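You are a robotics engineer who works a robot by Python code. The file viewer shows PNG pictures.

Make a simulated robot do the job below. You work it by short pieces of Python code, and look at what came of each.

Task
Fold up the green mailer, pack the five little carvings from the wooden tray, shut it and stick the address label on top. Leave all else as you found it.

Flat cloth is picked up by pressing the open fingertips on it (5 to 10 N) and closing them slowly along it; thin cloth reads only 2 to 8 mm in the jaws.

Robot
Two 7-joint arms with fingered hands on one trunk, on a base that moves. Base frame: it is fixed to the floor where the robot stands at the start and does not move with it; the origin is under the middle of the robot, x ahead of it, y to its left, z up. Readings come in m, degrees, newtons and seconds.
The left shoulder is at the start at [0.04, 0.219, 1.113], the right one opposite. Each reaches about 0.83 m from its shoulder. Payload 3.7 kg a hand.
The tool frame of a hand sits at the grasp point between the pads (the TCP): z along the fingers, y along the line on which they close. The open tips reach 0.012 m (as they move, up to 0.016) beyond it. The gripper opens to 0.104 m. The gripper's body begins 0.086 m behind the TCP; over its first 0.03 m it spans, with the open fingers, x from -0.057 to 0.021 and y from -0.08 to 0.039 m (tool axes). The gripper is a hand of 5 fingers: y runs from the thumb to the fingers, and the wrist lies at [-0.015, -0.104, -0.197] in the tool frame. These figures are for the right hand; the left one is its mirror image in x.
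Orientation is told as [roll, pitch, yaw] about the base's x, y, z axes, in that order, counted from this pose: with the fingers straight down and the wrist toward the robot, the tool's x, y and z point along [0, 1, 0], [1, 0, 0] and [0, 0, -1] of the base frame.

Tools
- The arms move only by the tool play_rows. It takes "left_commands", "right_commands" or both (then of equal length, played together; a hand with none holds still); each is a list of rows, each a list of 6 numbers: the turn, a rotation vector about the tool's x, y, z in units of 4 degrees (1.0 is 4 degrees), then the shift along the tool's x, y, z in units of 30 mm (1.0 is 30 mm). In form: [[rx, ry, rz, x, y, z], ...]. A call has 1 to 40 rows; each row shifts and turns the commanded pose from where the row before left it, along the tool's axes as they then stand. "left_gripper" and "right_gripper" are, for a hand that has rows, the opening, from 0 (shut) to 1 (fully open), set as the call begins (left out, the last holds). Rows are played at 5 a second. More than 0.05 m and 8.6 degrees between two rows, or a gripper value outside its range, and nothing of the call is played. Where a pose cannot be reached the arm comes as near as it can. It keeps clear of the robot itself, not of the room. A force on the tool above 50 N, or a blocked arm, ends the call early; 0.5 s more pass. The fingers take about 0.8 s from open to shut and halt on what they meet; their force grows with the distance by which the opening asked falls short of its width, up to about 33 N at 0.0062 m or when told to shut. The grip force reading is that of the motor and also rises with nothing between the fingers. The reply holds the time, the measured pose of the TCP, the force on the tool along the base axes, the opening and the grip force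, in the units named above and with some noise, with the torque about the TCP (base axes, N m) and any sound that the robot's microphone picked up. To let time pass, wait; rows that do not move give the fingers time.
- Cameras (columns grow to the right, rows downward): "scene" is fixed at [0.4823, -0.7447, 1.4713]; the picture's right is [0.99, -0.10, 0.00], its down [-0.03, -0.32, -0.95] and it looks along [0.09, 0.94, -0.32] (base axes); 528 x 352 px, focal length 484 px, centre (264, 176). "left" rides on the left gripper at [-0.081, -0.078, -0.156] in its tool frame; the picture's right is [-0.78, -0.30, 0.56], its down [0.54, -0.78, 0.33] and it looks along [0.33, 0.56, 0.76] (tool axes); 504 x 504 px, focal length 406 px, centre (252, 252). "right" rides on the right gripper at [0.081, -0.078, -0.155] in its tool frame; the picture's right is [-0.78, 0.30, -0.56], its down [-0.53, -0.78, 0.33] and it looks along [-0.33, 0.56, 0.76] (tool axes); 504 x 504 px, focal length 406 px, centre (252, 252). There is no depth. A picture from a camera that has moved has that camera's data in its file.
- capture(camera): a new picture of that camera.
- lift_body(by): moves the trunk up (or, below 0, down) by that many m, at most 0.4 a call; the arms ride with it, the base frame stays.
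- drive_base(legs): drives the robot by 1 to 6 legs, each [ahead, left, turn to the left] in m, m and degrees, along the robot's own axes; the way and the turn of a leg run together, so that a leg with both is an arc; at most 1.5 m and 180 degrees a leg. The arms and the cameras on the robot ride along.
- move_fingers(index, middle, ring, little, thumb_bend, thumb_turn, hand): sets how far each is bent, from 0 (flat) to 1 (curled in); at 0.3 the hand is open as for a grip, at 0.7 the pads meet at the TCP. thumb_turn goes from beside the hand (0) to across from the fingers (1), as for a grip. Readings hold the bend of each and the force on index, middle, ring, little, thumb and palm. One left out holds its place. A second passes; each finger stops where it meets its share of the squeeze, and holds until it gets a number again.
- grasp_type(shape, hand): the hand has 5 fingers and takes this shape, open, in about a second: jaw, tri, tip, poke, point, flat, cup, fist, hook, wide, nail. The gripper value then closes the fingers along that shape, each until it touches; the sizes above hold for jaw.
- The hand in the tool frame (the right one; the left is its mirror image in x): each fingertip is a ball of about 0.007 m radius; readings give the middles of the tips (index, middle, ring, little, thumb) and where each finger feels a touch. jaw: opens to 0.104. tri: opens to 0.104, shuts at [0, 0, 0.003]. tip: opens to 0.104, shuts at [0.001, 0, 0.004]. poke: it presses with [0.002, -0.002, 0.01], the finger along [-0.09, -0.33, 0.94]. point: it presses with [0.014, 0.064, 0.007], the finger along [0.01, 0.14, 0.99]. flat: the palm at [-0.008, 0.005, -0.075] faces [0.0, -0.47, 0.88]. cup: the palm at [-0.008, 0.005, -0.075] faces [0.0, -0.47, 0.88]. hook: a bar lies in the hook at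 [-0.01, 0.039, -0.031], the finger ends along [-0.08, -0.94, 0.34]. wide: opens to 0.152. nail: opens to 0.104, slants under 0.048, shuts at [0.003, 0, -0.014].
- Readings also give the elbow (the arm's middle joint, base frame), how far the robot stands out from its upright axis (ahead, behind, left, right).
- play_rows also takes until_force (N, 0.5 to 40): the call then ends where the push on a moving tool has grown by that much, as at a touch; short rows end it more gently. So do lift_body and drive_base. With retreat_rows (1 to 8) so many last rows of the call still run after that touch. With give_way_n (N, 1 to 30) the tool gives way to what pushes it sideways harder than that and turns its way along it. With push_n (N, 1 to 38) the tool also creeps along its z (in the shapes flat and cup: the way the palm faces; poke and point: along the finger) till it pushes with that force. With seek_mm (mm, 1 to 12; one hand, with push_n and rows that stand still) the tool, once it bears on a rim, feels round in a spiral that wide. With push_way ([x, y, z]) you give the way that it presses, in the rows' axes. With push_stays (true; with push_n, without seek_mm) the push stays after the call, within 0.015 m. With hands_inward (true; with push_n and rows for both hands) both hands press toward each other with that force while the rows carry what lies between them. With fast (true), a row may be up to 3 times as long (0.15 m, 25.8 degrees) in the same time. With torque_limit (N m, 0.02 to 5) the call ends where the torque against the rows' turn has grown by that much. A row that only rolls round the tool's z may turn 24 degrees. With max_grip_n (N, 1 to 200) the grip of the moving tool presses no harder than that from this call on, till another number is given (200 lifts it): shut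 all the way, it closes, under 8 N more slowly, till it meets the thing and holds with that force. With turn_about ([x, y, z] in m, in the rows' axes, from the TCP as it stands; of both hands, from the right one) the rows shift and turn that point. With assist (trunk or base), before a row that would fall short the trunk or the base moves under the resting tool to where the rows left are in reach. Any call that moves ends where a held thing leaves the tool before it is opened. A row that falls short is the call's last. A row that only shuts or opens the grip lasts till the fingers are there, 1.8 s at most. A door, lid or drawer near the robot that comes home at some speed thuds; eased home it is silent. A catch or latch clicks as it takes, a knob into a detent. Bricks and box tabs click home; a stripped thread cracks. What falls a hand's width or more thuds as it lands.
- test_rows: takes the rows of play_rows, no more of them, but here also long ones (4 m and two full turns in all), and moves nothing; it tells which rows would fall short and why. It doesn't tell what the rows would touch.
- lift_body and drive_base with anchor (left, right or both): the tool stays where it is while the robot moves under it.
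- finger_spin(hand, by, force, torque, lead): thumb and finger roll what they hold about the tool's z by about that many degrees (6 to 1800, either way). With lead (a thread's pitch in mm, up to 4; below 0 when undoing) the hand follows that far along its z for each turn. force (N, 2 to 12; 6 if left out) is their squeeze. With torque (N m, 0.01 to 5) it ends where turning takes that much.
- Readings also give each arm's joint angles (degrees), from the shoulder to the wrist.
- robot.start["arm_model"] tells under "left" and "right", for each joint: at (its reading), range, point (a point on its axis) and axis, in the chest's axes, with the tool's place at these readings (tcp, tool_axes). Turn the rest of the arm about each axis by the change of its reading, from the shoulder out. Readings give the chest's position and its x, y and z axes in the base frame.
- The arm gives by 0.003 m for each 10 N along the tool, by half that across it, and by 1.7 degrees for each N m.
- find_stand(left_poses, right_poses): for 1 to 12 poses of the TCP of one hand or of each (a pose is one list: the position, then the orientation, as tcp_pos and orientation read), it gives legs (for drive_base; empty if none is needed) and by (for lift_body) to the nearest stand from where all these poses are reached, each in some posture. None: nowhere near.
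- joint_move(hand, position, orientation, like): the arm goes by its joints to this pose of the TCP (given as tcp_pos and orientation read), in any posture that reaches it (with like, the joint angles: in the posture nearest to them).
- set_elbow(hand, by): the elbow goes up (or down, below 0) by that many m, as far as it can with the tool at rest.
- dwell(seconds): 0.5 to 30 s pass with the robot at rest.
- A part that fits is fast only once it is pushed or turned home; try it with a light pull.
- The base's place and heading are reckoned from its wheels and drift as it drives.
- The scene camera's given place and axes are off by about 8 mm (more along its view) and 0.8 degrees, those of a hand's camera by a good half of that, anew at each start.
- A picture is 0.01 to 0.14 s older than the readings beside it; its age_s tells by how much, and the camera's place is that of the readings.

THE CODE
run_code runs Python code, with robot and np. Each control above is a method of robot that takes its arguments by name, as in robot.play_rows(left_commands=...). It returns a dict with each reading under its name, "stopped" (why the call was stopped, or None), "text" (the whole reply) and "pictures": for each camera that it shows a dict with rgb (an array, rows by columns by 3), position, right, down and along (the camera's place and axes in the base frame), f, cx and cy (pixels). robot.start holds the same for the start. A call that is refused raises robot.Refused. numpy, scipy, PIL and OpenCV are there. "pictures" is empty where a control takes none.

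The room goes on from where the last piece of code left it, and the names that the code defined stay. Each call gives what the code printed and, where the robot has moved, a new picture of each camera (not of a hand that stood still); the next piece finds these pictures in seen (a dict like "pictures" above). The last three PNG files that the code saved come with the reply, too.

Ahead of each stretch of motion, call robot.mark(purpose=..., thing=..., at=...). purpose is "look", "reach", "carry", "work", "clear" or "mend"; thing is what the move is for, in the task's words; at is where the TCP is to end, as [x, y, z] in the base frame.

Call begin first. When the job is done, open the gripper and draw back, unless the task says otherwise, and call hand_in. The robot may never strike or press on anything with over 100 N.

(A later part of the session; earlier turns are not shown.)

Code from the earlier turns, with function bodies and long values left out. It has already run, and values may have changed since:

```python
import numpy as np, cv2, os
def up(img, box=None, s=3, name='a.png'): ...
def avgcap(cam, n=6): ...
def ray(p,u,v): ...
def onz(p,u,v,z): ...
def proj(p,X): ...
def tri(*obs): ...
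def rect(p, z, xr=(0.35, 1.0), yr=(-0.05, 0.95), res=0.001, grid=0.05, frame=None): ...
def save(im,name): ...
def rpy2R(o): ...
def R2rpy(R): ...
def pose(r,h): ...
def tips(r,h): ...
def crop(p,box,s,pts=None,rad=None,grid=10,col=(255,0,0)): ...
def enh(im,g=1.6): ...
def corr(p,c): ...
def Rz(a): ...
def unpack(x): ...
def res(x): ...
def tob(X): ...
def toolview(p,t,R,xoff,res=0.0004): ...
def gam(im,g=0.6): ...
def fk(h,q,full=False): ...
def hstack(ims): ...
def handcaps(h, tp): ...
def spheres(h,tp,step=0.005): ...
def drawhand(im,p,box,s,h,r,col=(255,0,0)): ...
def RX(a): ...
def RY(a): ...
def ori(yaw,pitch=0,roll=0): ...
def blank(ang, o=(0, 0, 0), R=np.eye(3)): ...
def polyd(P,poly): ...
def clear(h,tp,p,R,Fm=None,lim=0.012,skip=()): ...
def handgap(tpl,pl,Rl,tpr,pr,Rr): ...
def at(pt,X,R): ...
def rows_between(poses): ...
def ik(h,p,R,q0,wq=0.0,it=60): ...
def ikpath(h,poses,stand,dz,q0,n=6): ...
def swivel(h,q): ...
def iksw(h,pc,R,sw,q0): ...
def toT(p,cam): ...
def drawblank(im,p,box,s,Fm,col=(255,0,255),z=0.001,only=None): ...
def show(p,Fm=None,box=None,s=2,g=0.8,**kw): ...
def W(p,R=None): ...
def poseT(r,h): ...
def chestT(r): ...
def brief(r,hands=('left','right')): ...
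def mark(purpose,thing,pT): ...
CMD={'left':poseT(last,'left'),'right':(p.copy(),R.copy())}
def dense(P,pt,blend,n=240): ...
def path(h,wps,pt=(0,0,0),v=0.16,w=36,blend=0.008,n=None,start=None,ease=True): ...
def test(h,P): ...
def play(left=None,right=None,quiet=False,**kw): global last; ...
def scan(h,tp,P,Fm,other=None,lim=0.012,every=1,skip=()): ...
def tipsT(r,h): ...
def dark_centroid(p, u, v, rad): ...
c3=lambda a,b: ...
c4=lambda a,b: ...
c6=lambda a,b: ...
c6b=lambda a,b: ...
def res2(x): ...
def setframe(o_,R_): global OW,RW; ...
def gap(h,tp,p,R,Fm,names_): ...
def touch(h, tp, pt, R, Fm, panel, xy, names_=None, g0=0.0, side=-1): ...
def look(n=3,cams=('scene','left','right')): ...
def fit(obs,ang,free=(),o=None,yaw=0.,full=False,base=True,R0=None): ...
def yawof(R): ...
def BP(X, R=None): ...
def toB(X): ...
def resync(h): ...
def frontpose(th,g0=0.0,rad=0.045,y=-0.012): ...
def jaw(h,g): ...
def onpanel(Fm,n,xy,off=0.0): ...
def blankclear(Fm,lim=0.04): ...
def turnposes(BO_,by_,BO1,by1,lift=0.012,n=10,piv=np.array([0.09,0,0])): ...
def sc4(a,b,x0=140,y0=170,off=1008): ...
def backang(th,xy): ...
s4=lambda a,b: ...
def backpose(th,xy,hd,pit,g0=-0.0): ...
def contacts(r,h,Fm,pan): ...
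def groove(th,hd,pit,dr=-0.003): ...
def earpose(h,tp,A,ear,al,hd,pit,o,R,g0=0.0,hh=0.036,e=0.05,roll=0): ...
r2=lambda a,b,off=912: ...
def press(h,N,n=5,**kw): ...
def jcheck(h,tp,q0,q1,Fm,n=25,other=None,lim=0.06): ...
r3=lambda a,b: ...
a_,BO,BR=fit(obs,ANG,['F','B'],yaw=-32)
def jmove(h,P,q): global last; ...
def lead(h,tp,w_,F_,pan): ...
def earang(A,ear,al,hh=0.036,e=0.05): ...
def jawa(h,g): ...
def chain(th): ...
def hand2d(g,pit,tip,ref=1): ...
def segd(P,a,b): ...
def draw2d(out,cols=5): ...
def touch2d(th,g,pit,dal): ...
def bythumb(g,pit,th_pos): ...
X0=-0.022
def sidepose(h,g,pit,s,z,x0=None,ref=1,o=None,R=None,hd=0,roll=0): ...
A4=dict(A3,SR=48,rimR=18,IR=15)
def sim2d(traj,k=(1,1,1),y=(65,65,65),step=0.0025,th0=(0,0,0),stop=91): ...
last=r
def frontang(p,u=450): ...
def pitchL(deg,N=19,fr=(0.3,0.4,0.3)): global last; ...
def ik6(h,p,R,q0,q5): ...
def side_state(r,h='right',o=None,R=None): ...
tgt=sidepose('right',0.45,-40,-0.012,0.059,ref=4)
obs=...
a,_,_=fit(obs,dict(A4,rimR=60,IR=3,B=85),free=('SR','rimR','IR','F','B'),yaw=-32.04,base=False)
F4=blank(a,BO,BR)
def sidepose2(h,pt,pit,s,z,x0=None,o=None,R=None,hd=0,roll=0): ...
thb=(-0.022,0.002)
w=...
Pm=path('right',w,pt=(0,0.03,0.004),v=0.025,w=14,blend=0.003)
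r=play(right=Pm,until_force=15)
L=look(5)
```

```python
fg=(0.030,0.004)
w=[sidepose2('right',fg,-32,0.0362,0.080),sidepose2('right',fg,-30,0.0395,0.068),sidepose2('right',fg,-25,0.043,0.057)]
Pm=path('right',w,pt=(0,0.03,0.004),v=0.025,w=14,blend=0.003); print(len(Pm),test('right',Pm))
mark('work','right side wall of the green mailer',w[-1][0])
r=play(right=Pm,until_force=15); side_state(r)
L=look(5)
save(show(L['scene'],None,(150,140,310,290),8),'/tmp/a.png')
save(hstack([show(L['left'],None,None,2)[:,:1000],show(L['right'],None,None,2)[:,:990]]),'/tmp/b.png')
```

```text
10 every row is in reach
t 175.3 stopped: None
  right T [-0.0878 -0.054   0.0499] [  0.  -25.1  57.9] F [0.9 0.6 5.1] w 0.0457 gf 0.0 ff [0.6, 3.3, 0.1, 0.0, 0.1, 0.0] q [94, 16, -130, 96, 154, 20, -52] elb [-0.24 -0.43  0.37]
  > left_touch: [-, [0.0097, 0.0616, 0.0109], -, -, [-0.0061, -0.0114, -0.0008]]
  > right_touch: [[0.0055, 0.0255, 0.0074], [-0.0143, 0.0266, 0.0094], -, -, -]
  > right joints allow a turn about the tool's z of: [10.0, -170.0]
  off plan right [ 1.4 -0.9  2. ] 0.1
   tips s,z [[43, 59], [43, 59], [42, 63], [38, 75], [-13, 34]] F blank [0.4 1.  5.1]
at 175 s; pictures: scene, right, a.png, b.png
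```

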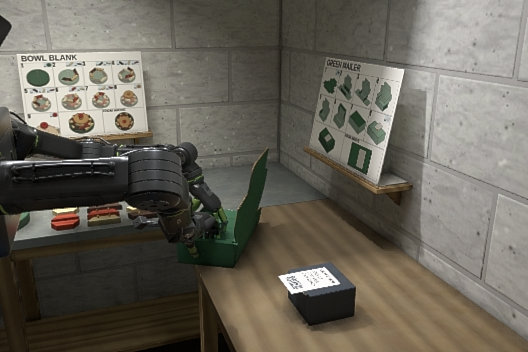

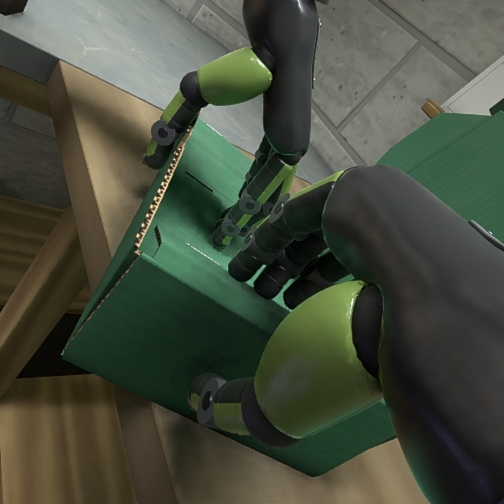

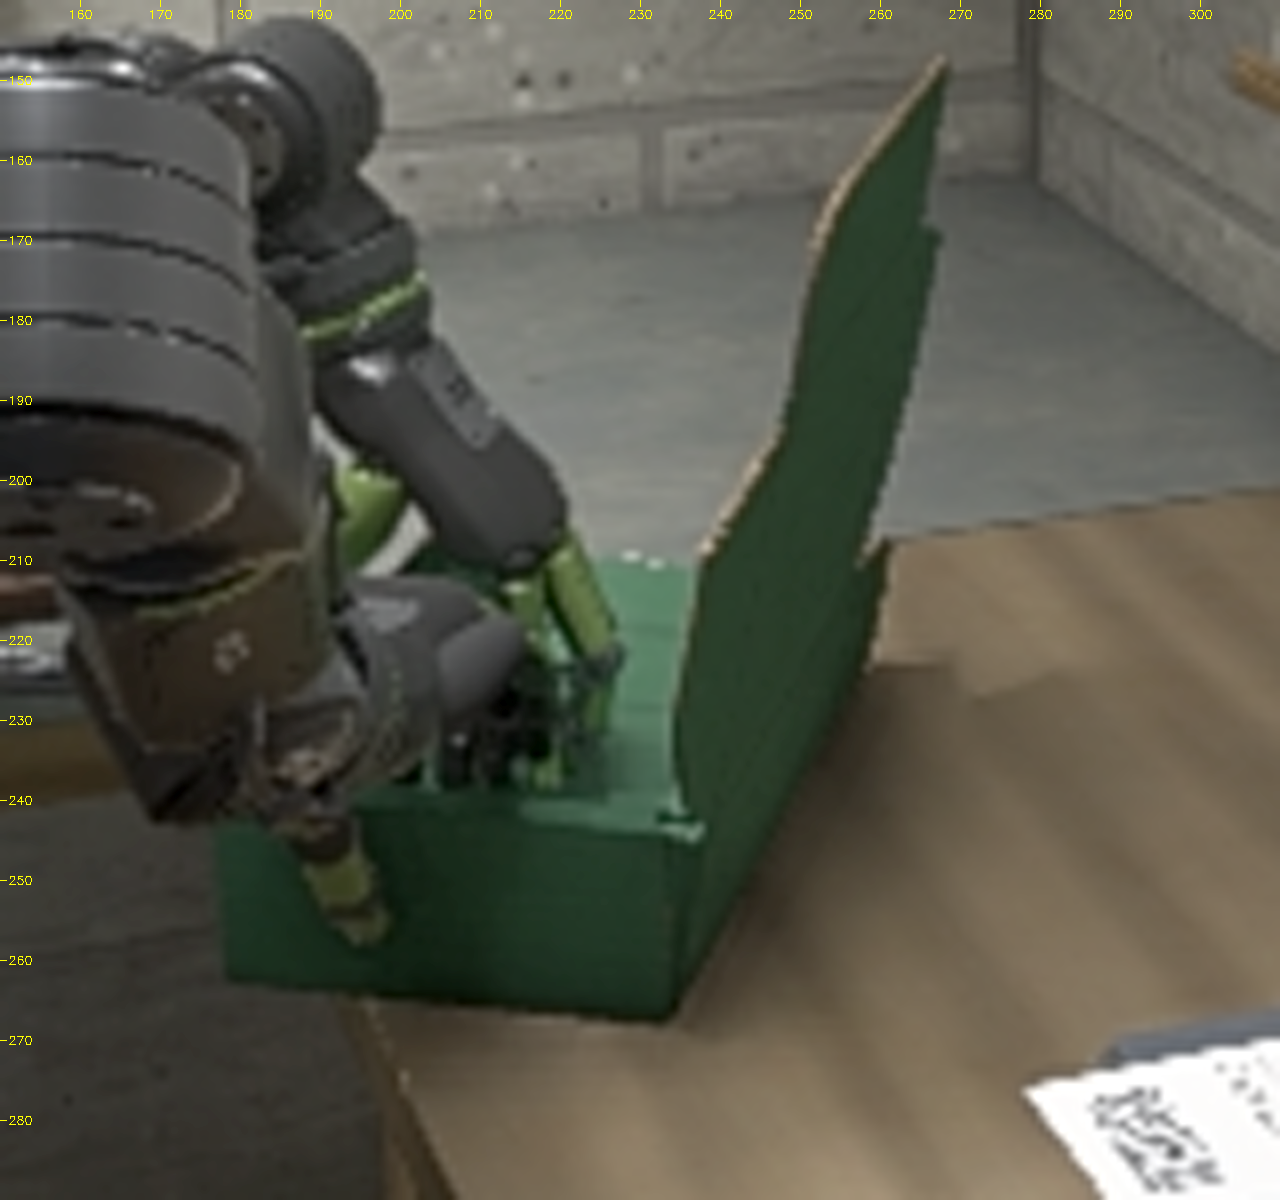

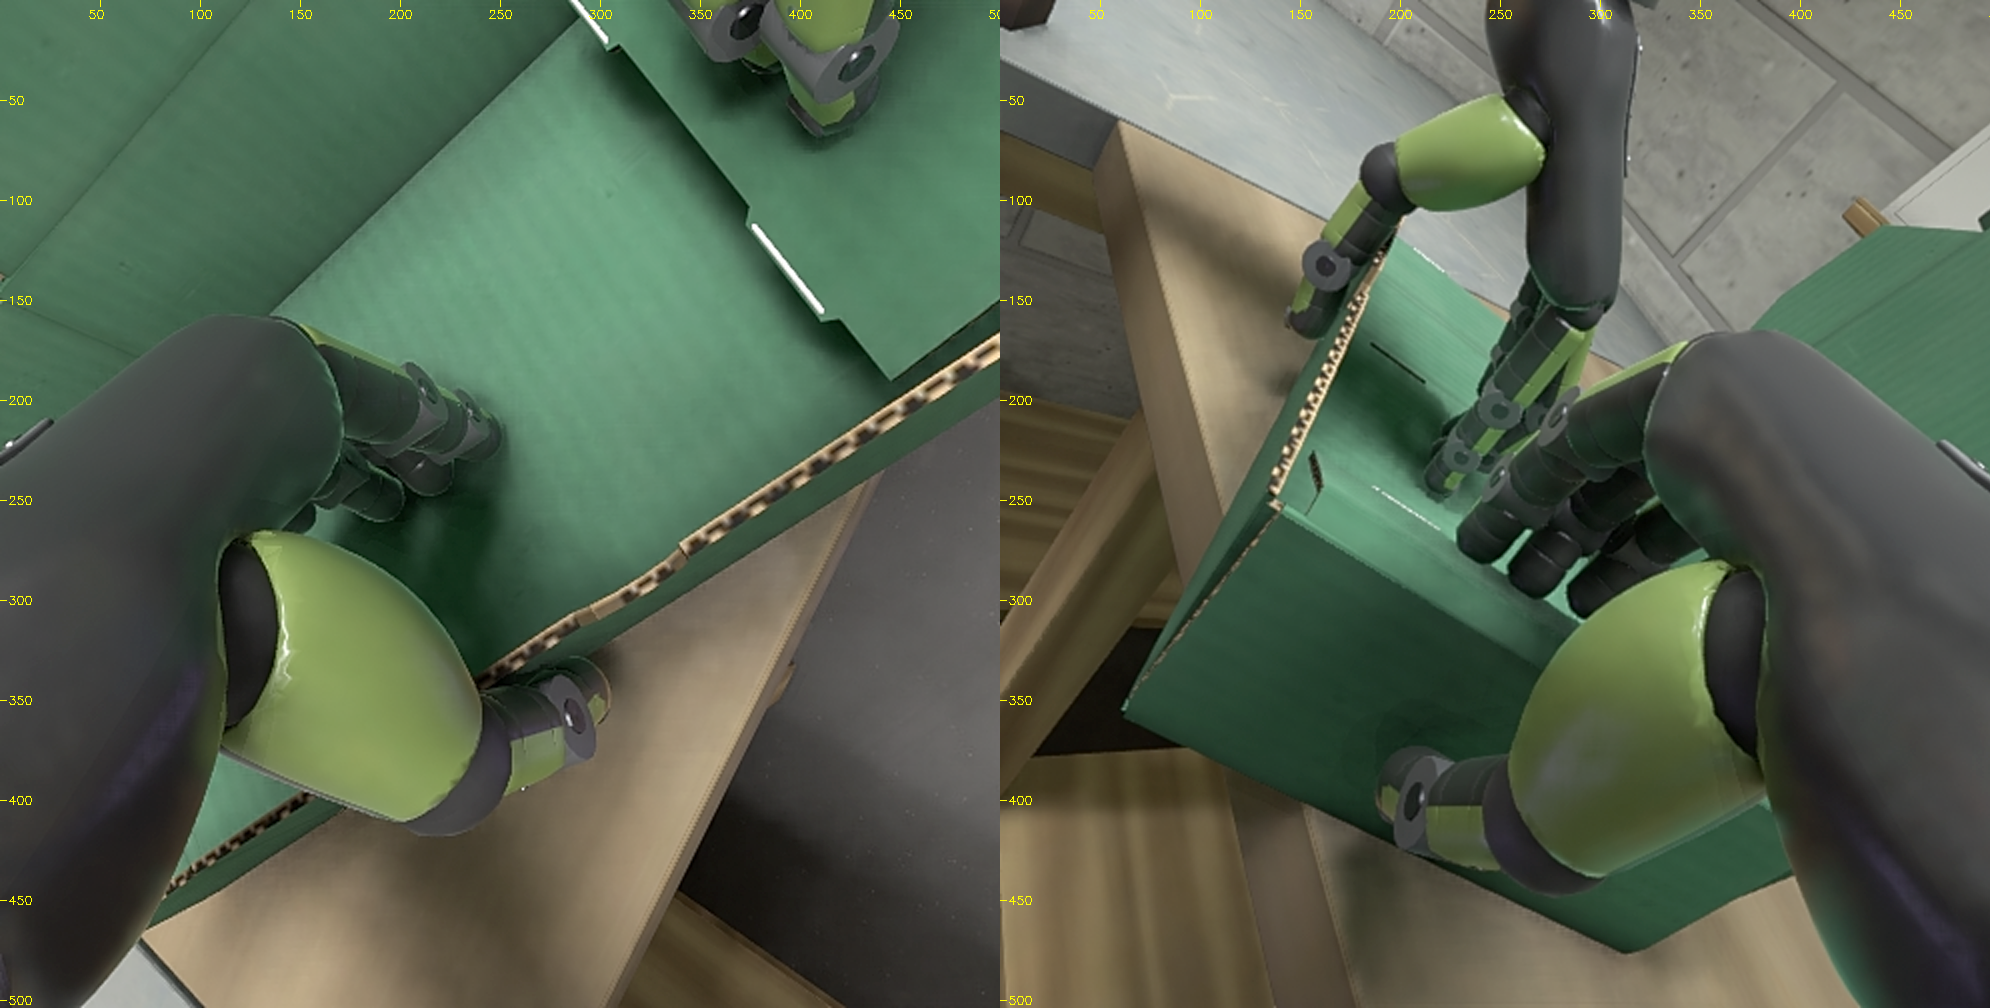

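```python
w=[sidepose2('right',(0,0.003),-22,0.0035,0.035)]
Pm=path('right',w,v=0.04,w=14); print(len(Pm),test('right',Pm))
mark('work','right side wall of the green mailer',w[-1][0])
r=play(right=Pm); side_state(r)
if not r['stopped'] and max(r['right_finger forces'])<14:
    r=play(right=[CMD['right']]*3,right_gripper=0.0,max_grip_n=20); side_state(r); print(r['text'])
L=look(5)
save(show(L['scene'],None,(150,140,310,290),8),'/tmp/a.png')
save(hstack([show(L['left'],None,None,2)[:,:1000],show(L['right'],None,None,2)[:,:990]]),'/tmp/b.png')
```

```text
5 every row is in reach
t 176.6 stopped: None
  right T [-0.0927 -0.0615  0.0435] [ -0.5 -22.7  58.1] F [ 2.6  4.4 10.1] w 0.0483 gf 0.0 ff [4.7, 5.0, 0.8, 0.0, 0.0, 0.1] q [96, 15, -132, 96, 156, 20, -52] elb [-0.24 -0.43  0.38]
  > left_touch: [-, [0.009, 0.0609, 0.0101], -, -, [-0.0061, -0.0121, -0.0009]]
  > right_touch: [[0.0059, 0.0285, 0.0069], [-0.011, 0.0282, 0.0059], [-0.0276, 0.027, 0.0027], -, -]
  > right joints allow a turn about the tool's z of: [10.0, -170.0]
  off plan right [2.8 1.6 5.8] 0.8
   tips s,z [[37, 53], [37, 52], [35, 56], [30, 68], [-23, 29]] F blank [-0.2  5.1 10.1] 
t 178.7 stopped: None
  right T [-0.0945 -0.064   0.0409] [ -0.3 -22.3  58.2] F [2.1 1.1 5.3] w 0.0425 gf 4.8 ff [4.0, 1.9, 1.0, 0.0, 1.9, 0.0] q [96, 15, -133, 96, 156, 19, -52] elb [-0.24 -0.43  0.38]
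  > left_mean force: [0.47, -0.76, 18.83]
  > left_touch: [-, [0.0085, 0.0613, 0.0101], -, -, [-0.0069, -0.0123, -0.0013]]
  > right_mean force: [1.14, 2.48, 7.74]
  > right_touch: [[0.0056, 0.0323, 0.0054], [-0.0114, 0.0323, 0.0068], [-0.0283, 0.0302, 0.003], -, [0.001, -0.0087, 0.0049]]
  > right joints allow a turn about the tool's z of: [10.0, -170.0]
  off plan right [ 0.9 -0.9  3.2] 0.4
   tips s,z [[37, 50], [38, 51], [34, 54], [28, 65], [-11, 34]] F blank [1.2 2.1 5.3] 
time: 178.7
left_tcp_pos: [0.4331, 0.5892, 0.8802]
left_orientation: [0.0, 16.2, -18.9]
left_force: [0.2, -0.1, 19.1]
left_mean force: [0.47, -0.76, 18.83]
left_still pressing with: 19
left_ft_torque: [-0.21, -1.08, -0.03]
left_grip_width: 0.0621
left_grasp_force: 10.5
left_shape: fingers
left_bend: [0.3, 0.31, 0.3, 0.31, 0.59, 0.97]
left_finger forces: [0.0, 18.7, 0.0, 0.1, 1.2, 0.0]
left_fingertips: [[-0.0065, 0.0586, 0.0031], [0.0104, 0.0587, 0.0018], [0.0281, 0.0589, -0.0006], [0.0426, 0.0567, -0.0191], [-0.0063, -0.0176, 0.0017]]
left_touch: [-, [0.0085, 0.0613, 0.0101], -, -, [-0.0069, -0.0123, -0.0013]]
left_joint angles: [56.1, 41.9, -57.3, 84.2, 64.3, -74.5, 0.8]
left_elbow: [0.1114, 0.7002, 1.0787]
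right_tcp_pos: [0.4317, 0.4276, 0.8933]
right_orientation: [-0.3, -22.3, 72.4]
right_force: [1.8, 1.6, 5.3]
right_mean force: [1.14, 2.48, 7.74]
right_ft_torque: [0.15, -0.06, -0.02]
right_grip_width: 0.0425
right_grasp_force: 4.8
right_shape: jaw
right_bend: [0.48, 0.47, 0.49, 0.52, 0.62, 1.0]
right_finger forces: [4.0, 1.9, 1.0, 0.0, 1.9, 0.0]
right_fingertips: [[0.0058, 0.0358, 0.0046], [-0.0111, 0.0366, 0.0046], [-0.0277, 0.0349, 0.0002], [-0.0425, 0.0333, -0.0125], [0.0002, -0.0152, 0.0017]]
right_touch: [[0.0056, 0.0323, 0.0054], [-0.0114, 0.0323, 0.0068], [-0.0283, 0.0302, 0.003], -, [0.001, -0.0087, 0.0049]]
right_joint angles: [96.1, 14.9, -132.6, 96.3, 155.8, 19.4, -51.8]
right_elbow: [0.3813, 0.04, 1.2311]
right joints allow a turn about the tool's z of: [10.0, -170.0]
trunk travel left (down, up): [-0.447, 0.025]
robot x, y, heading: [-0.0249, 0.2355, 14.1]
stands out: [0.619, 0.31, 0.497, 0.358]
chest position: [-0.028, 0.2332, 1.2085]
chest axes: [[0.9696, 0.2446, -0.0002], [-0.2446, 0.9696, -0.0002], [0.0002, 0.0002, 1.0]]
at 179 s; pictures: scene, right, a.png, b.png
```

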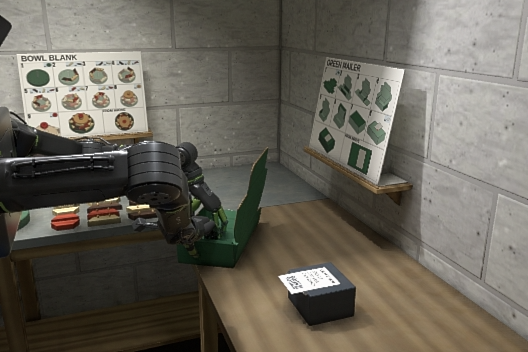

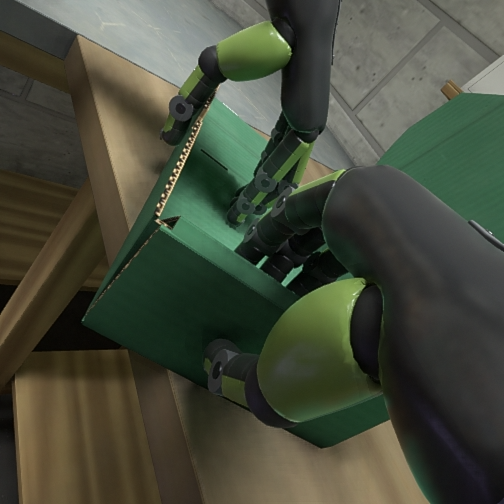

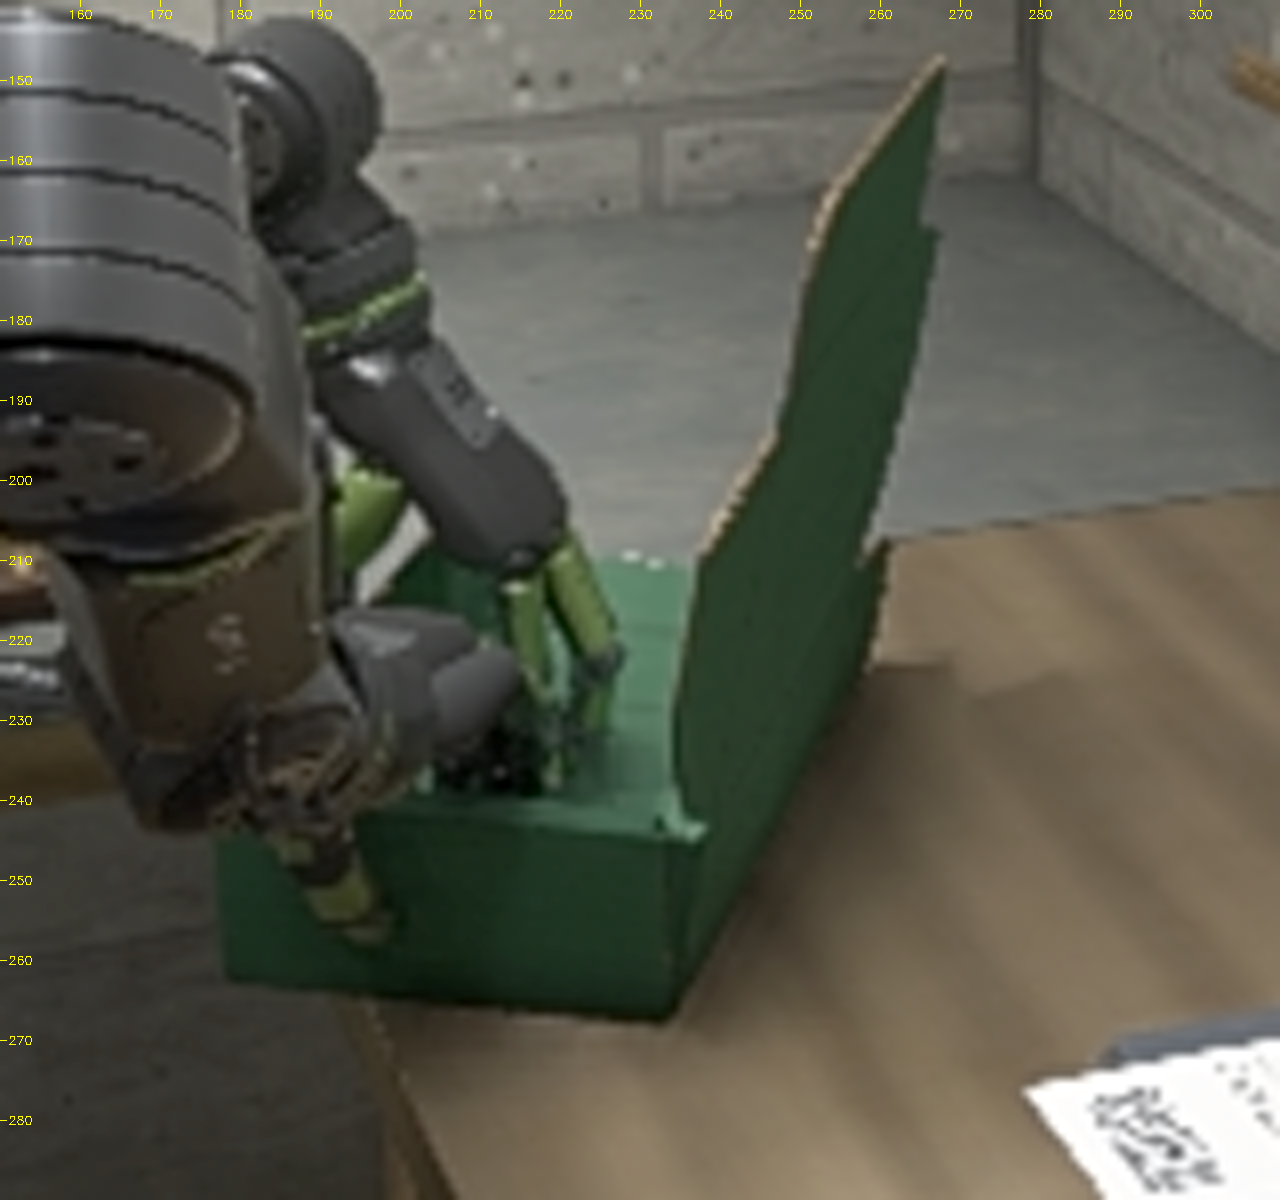

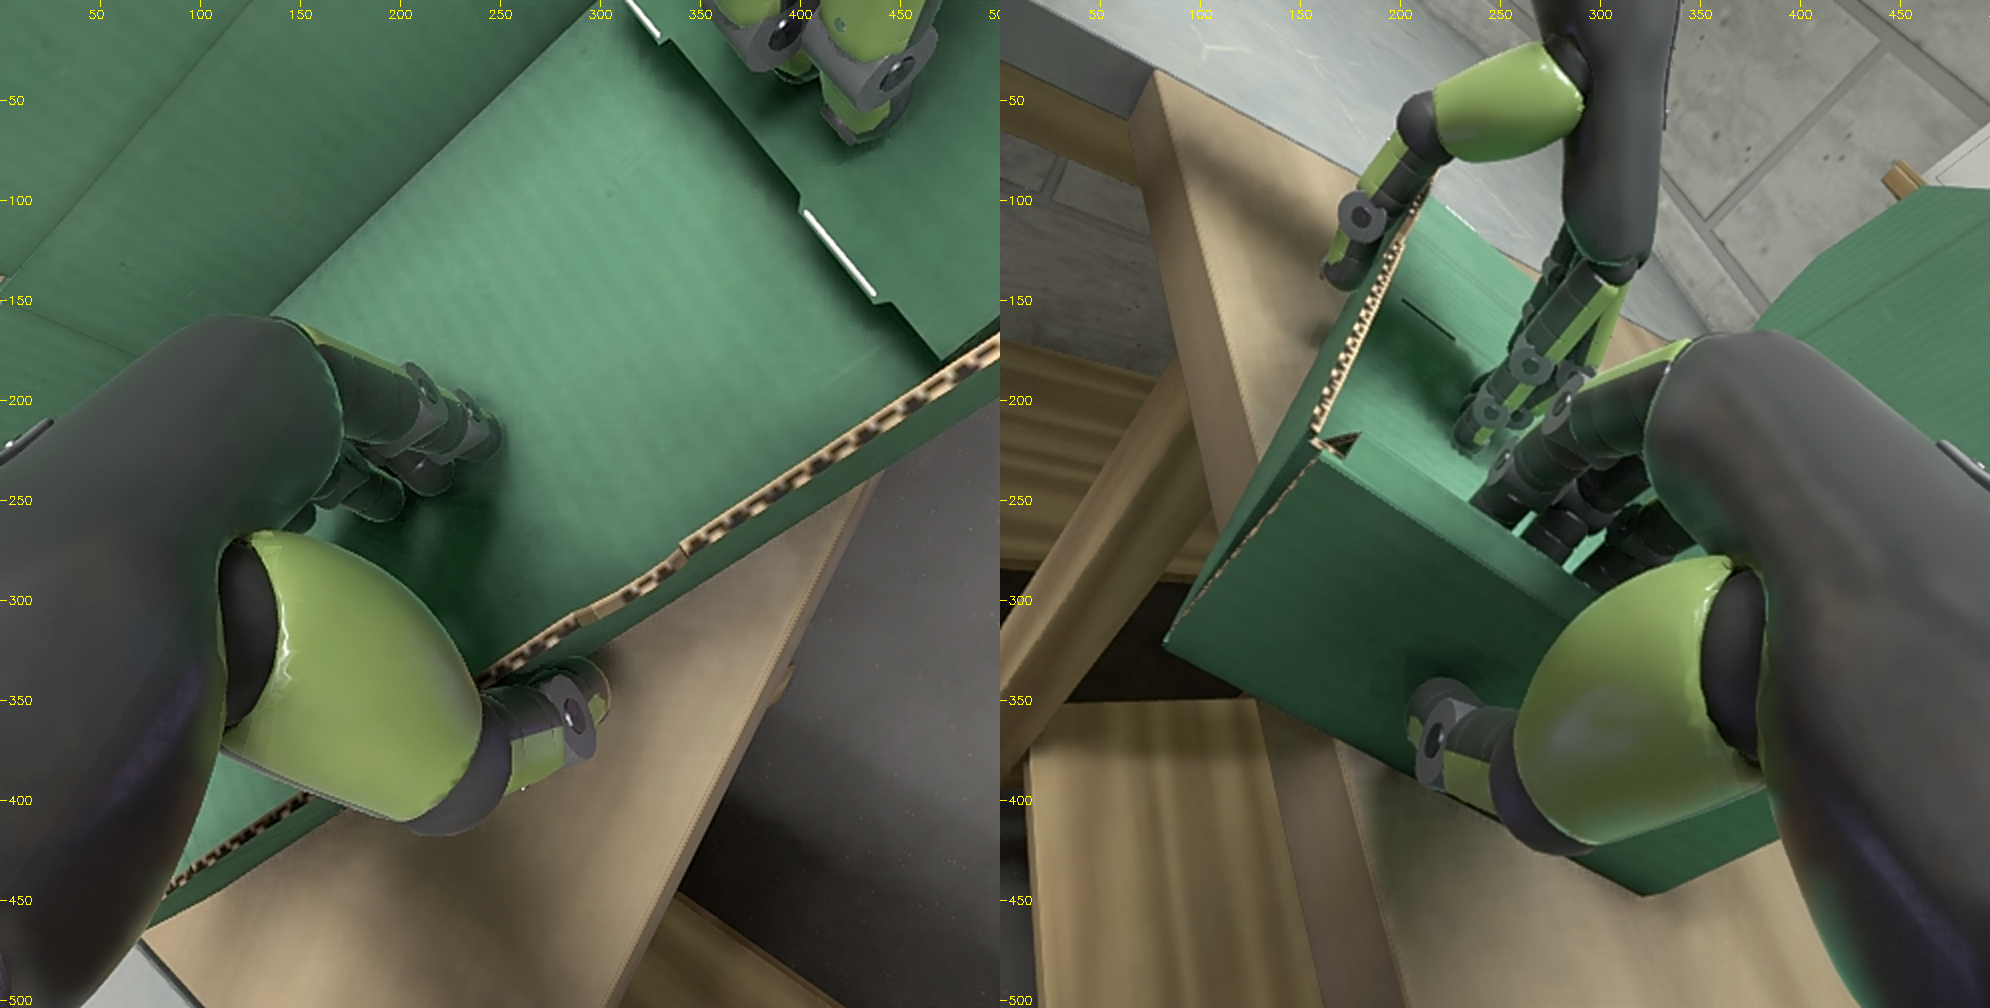

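```python
r=play(right=[CMD['right']]*3,right_gripper=0.0,max_grip_n=200); side_state(r); print(np.array(r['right_fingertips']))
L=look(5)
save(hstack([show(L['left'],None,None,2)[:,:1000],show(L['right'],None,None,2)[:,:990]]),'/tmp/b.png')
```

```text
t 179.2 stopped: None
  right T [-0.0944 -0.064   0.041 ] [ -0.3 -22.3  58. ] F [2.  0.4 5.3] w 0.043 gf 5.6 ff [3.8, 1.8, 1.4, 0.0, 1.7, 0.1] q [96, 15, -133, 96, 156, 20, -52] elb [-0.24 -0.43  0.38]
  > left_mean force: [0.28, -0.55, 19.16]
  > left_touch: [-, [0.0092, 0.0604, 0.0099], -, -, [-0.0061, -0.0117, -0.0012]]
  > right_mean force: [0.73, 0.96, 5.62]
  > right_touch: [[0.0058, 0.0322, 0.0049], [-0.0108, 0.0323, 0.0063], [-0.0281, 0.03, 0.0035], -, [-0.0001, -0.0087, 0.0043]]
  > right joints allow a turn about the tool's z of: [10.0, -170.0]
  off plan right [ 1.  -1.   3.3] 0.4
   tips s,z [[37, 50], [38, 51], [34, 54], [28, 65], [-11, 34]] F blank [1.4 1.4 5.3] 
[[ 0.0058  0.0358  0.0046]
 [-0.0111  0.0366  0.0046]
 [-0.0277  0.0349  0.0002]
 [-0.0425  0.0333 -0.0125]
 [ 0.0002 -0.0152  0.0017]]
at 179 s; pictures: scene, b.png
```

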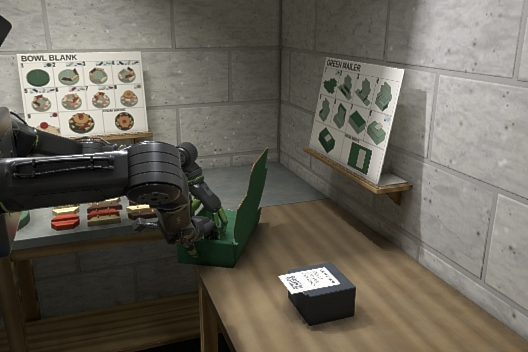

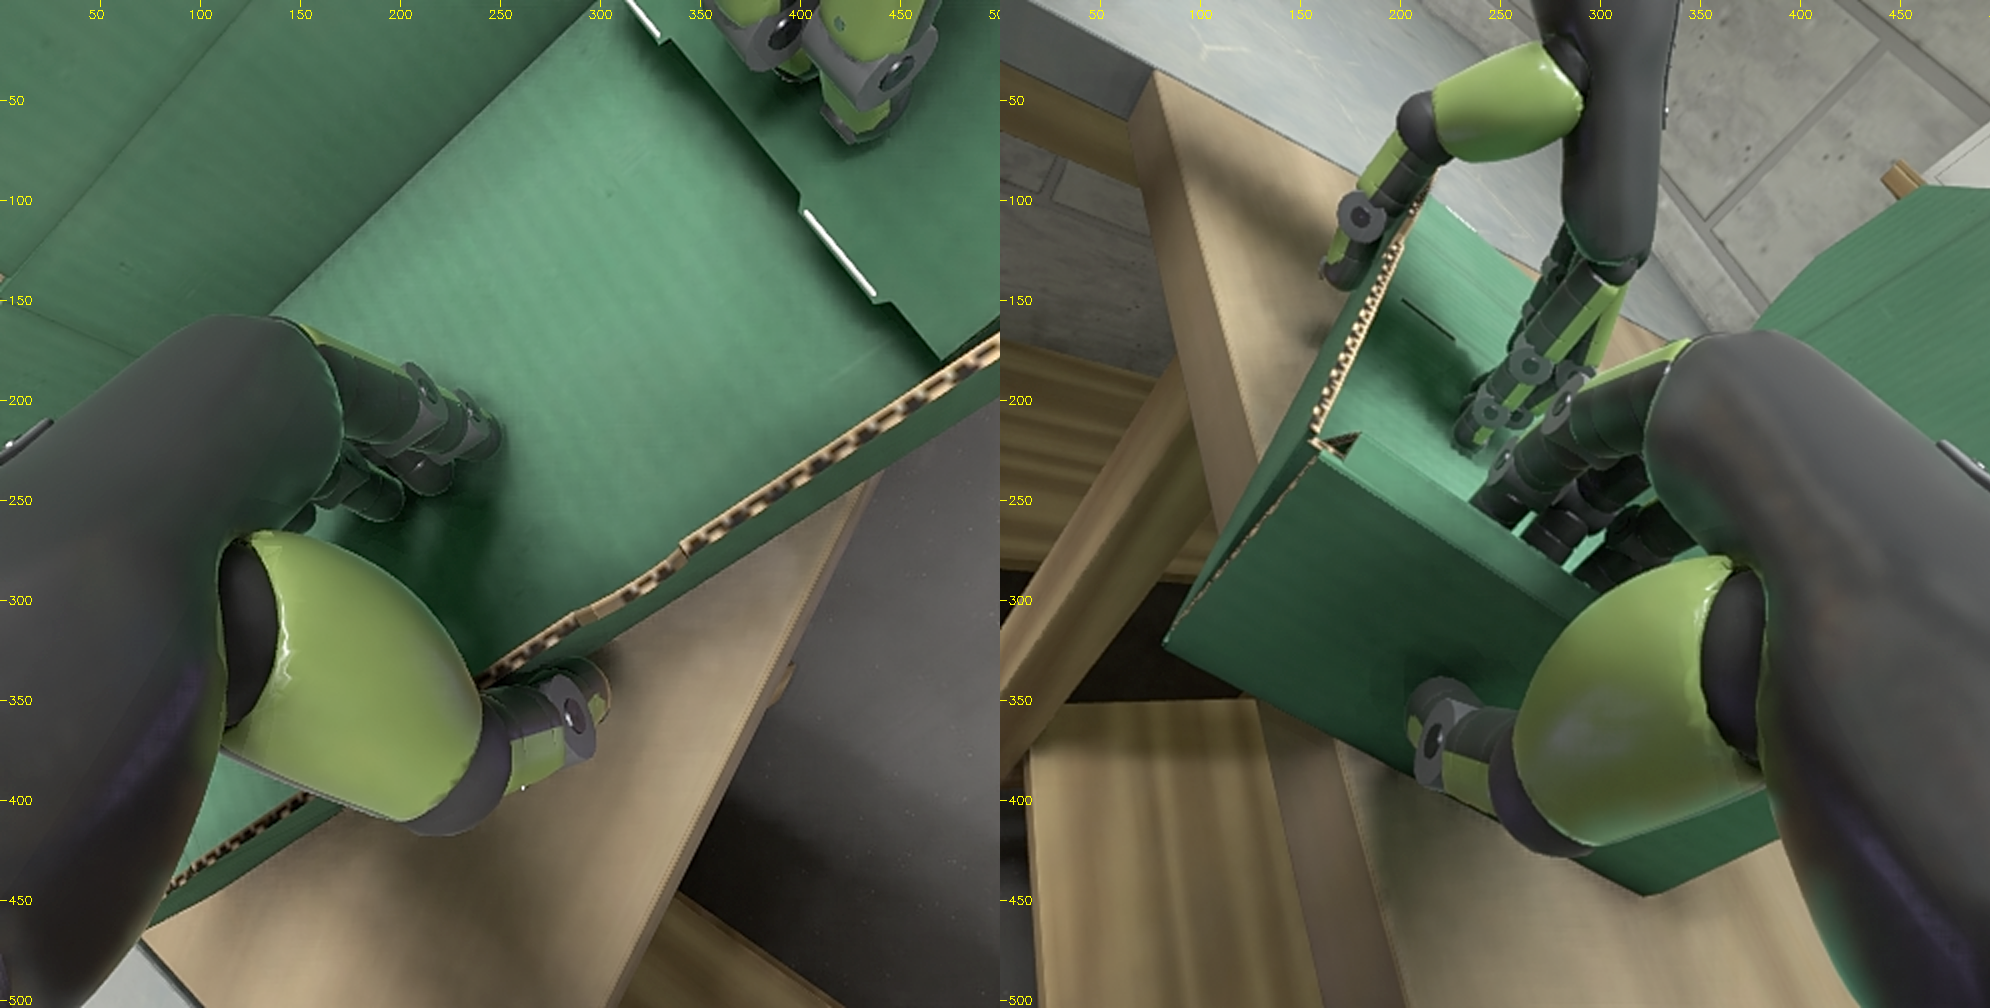

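```python
r=robot.move_fingers(index=0.70,middle=0.70,ring=0.70,little=0.62,hand='right'); last=r; brief(r,('right',)); side_state(r); print(np.array(r['right_fingertips']),r['right_bend'])
L=look(5)
save(hstack([show(L['left'],None,None,2)[:,:1000],show(L['right'],None,None,2)[:,:990]]),'/tmp/b.png')
```

```text
t 180.1 stopped: None
  right T [-0.0928 -0.0595  0.0423] [ -0.7 -22.3  58.6] F [5.4 6.5 7.4] w 0.034 gf 11.3 ff [3.4, 2.9, 2.5, 7.3, 6.2, 0.0] q [96, 15, -132, 96, 156, 19, -52] elb [-0.24 -0.43  0.38]
  > left_mean force: [0.23, -1.03, 19.03]
  > left_touch: [-, [0.0084, 0.0612, 0.0101], -, -, [-0.0058, -0.0118, -0.0017]]
  > right_mean force: [2.12, 5.01, 7.08]
  > right_touch: [[0.0057, 0.0258, 0.0073], [-0.0105, 0.026, 0.0082], [-0.0281, 0.0238, 0.003], [-0.0431, 0.0175, -0.0099], [-0.0004, -0.0124, 0.0046]]
   tips s,z [[37, 49], [38, 50], [33, 53], [22, 62], [-9, 33]] F blank [1.2 8.4 7.4] 
[[ 0.0064  0.03    0.0054]
 [-0.0112  0.0312  0.0051]
 [-0.0285  0.0282  0.0009]
 [-0.0421  0.0212 -0.0123]
 [ 0.0001 -0.0183  0.0022]] [0.52, 0.51, 0.54, 0.61, 0.61, 1.0]
at 180 s; pictures: scene, right, b.png
```

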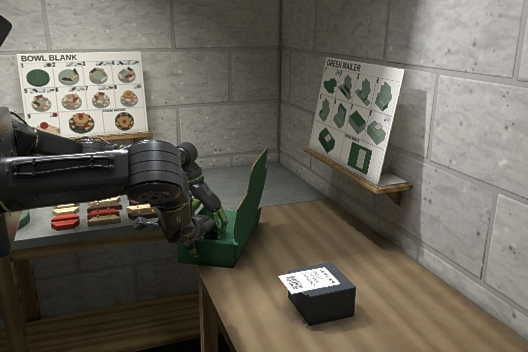

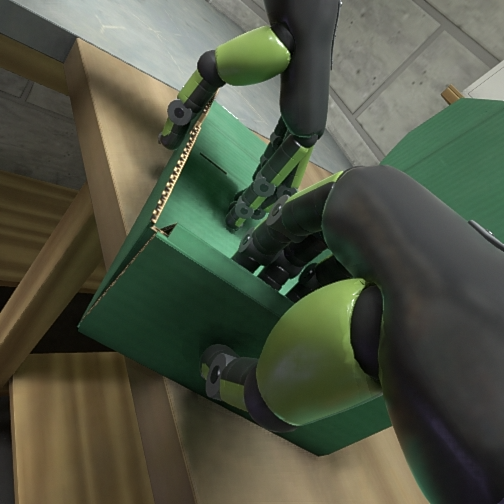

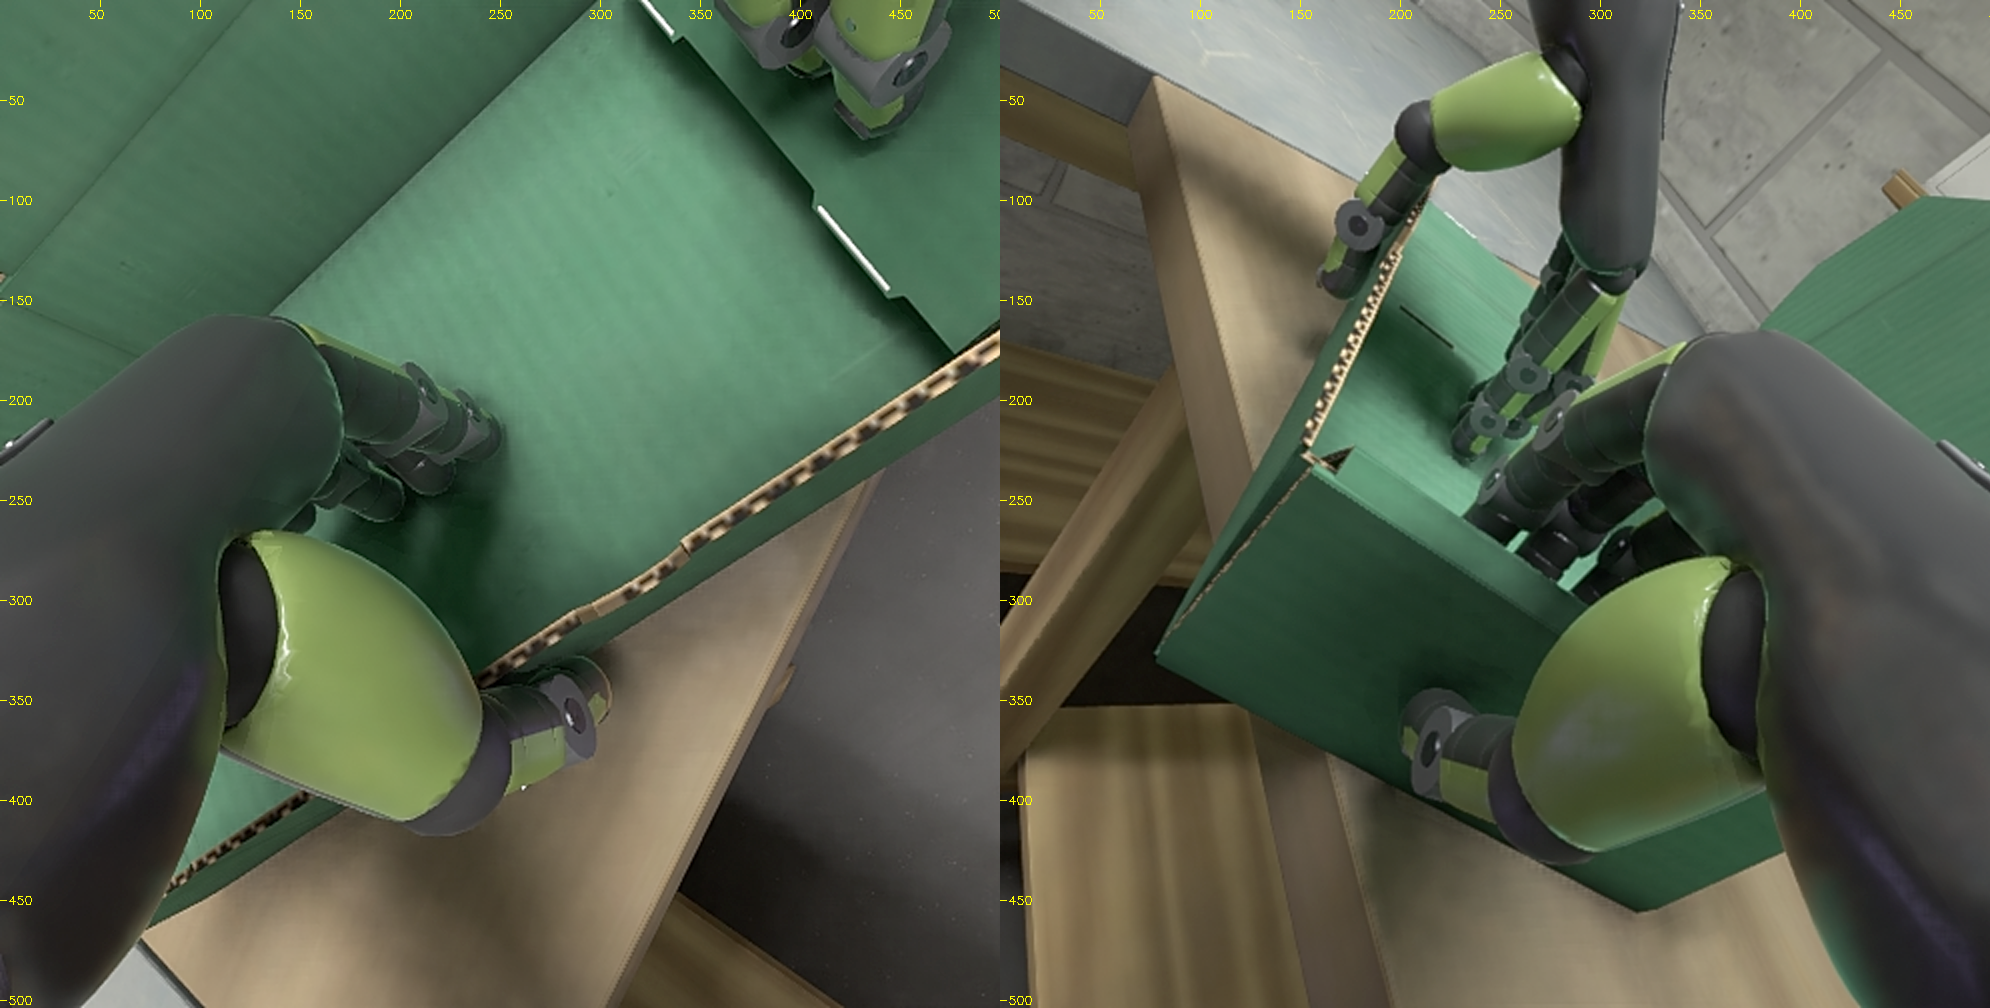

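```python
L=look(6)
obs=[(L['left'],'IR',(-0.0533,-0.26,-0.001),(451,147.5)),(L['left'],'IR',(-0.0267,-0.26,-0.001),(407,95)),(L['right'],'SR',(-0.076,-0.1875,-0.001),(155,233.5)),(L['right'],'rimR',(-0.0725,-0.1935,-0.001),(175.5,224.5))]
a,_,_=fit(obs,dict(a,rimR=88,IR=45),free=('SR','rimR','IR'),yaw=-32.04,base=False); a['B']=81; F4=blank(a,BO,BR)
save(hstack([show(L['right'],None,(130,190,210,270),12),show(L['right'],F4,(130,190,210,270),12)]),'/tmp/a.png')
save(hstack([show(L['scene'],None,(210,222,255,270),20,g=0.6),show(L['scene'],F4,(210,222,255,270),20,g=0.6)]),'/tmp/b.png')
save(show(L['left'],F4,(280,0,504,224),6),'/tmp/c.png')
```

```text
fit o [-0.016   0.0225 -0.001 ] rpy [  0.   0. -32.] {'SR': 86.5, 'rimR': 51.9, 'IR': 79.7} res [-1.4 -1.4  1.3  1.8  5.3  3.   3.3  1.8]
at 180 s; pictures: a.png, b.png, c.png
```

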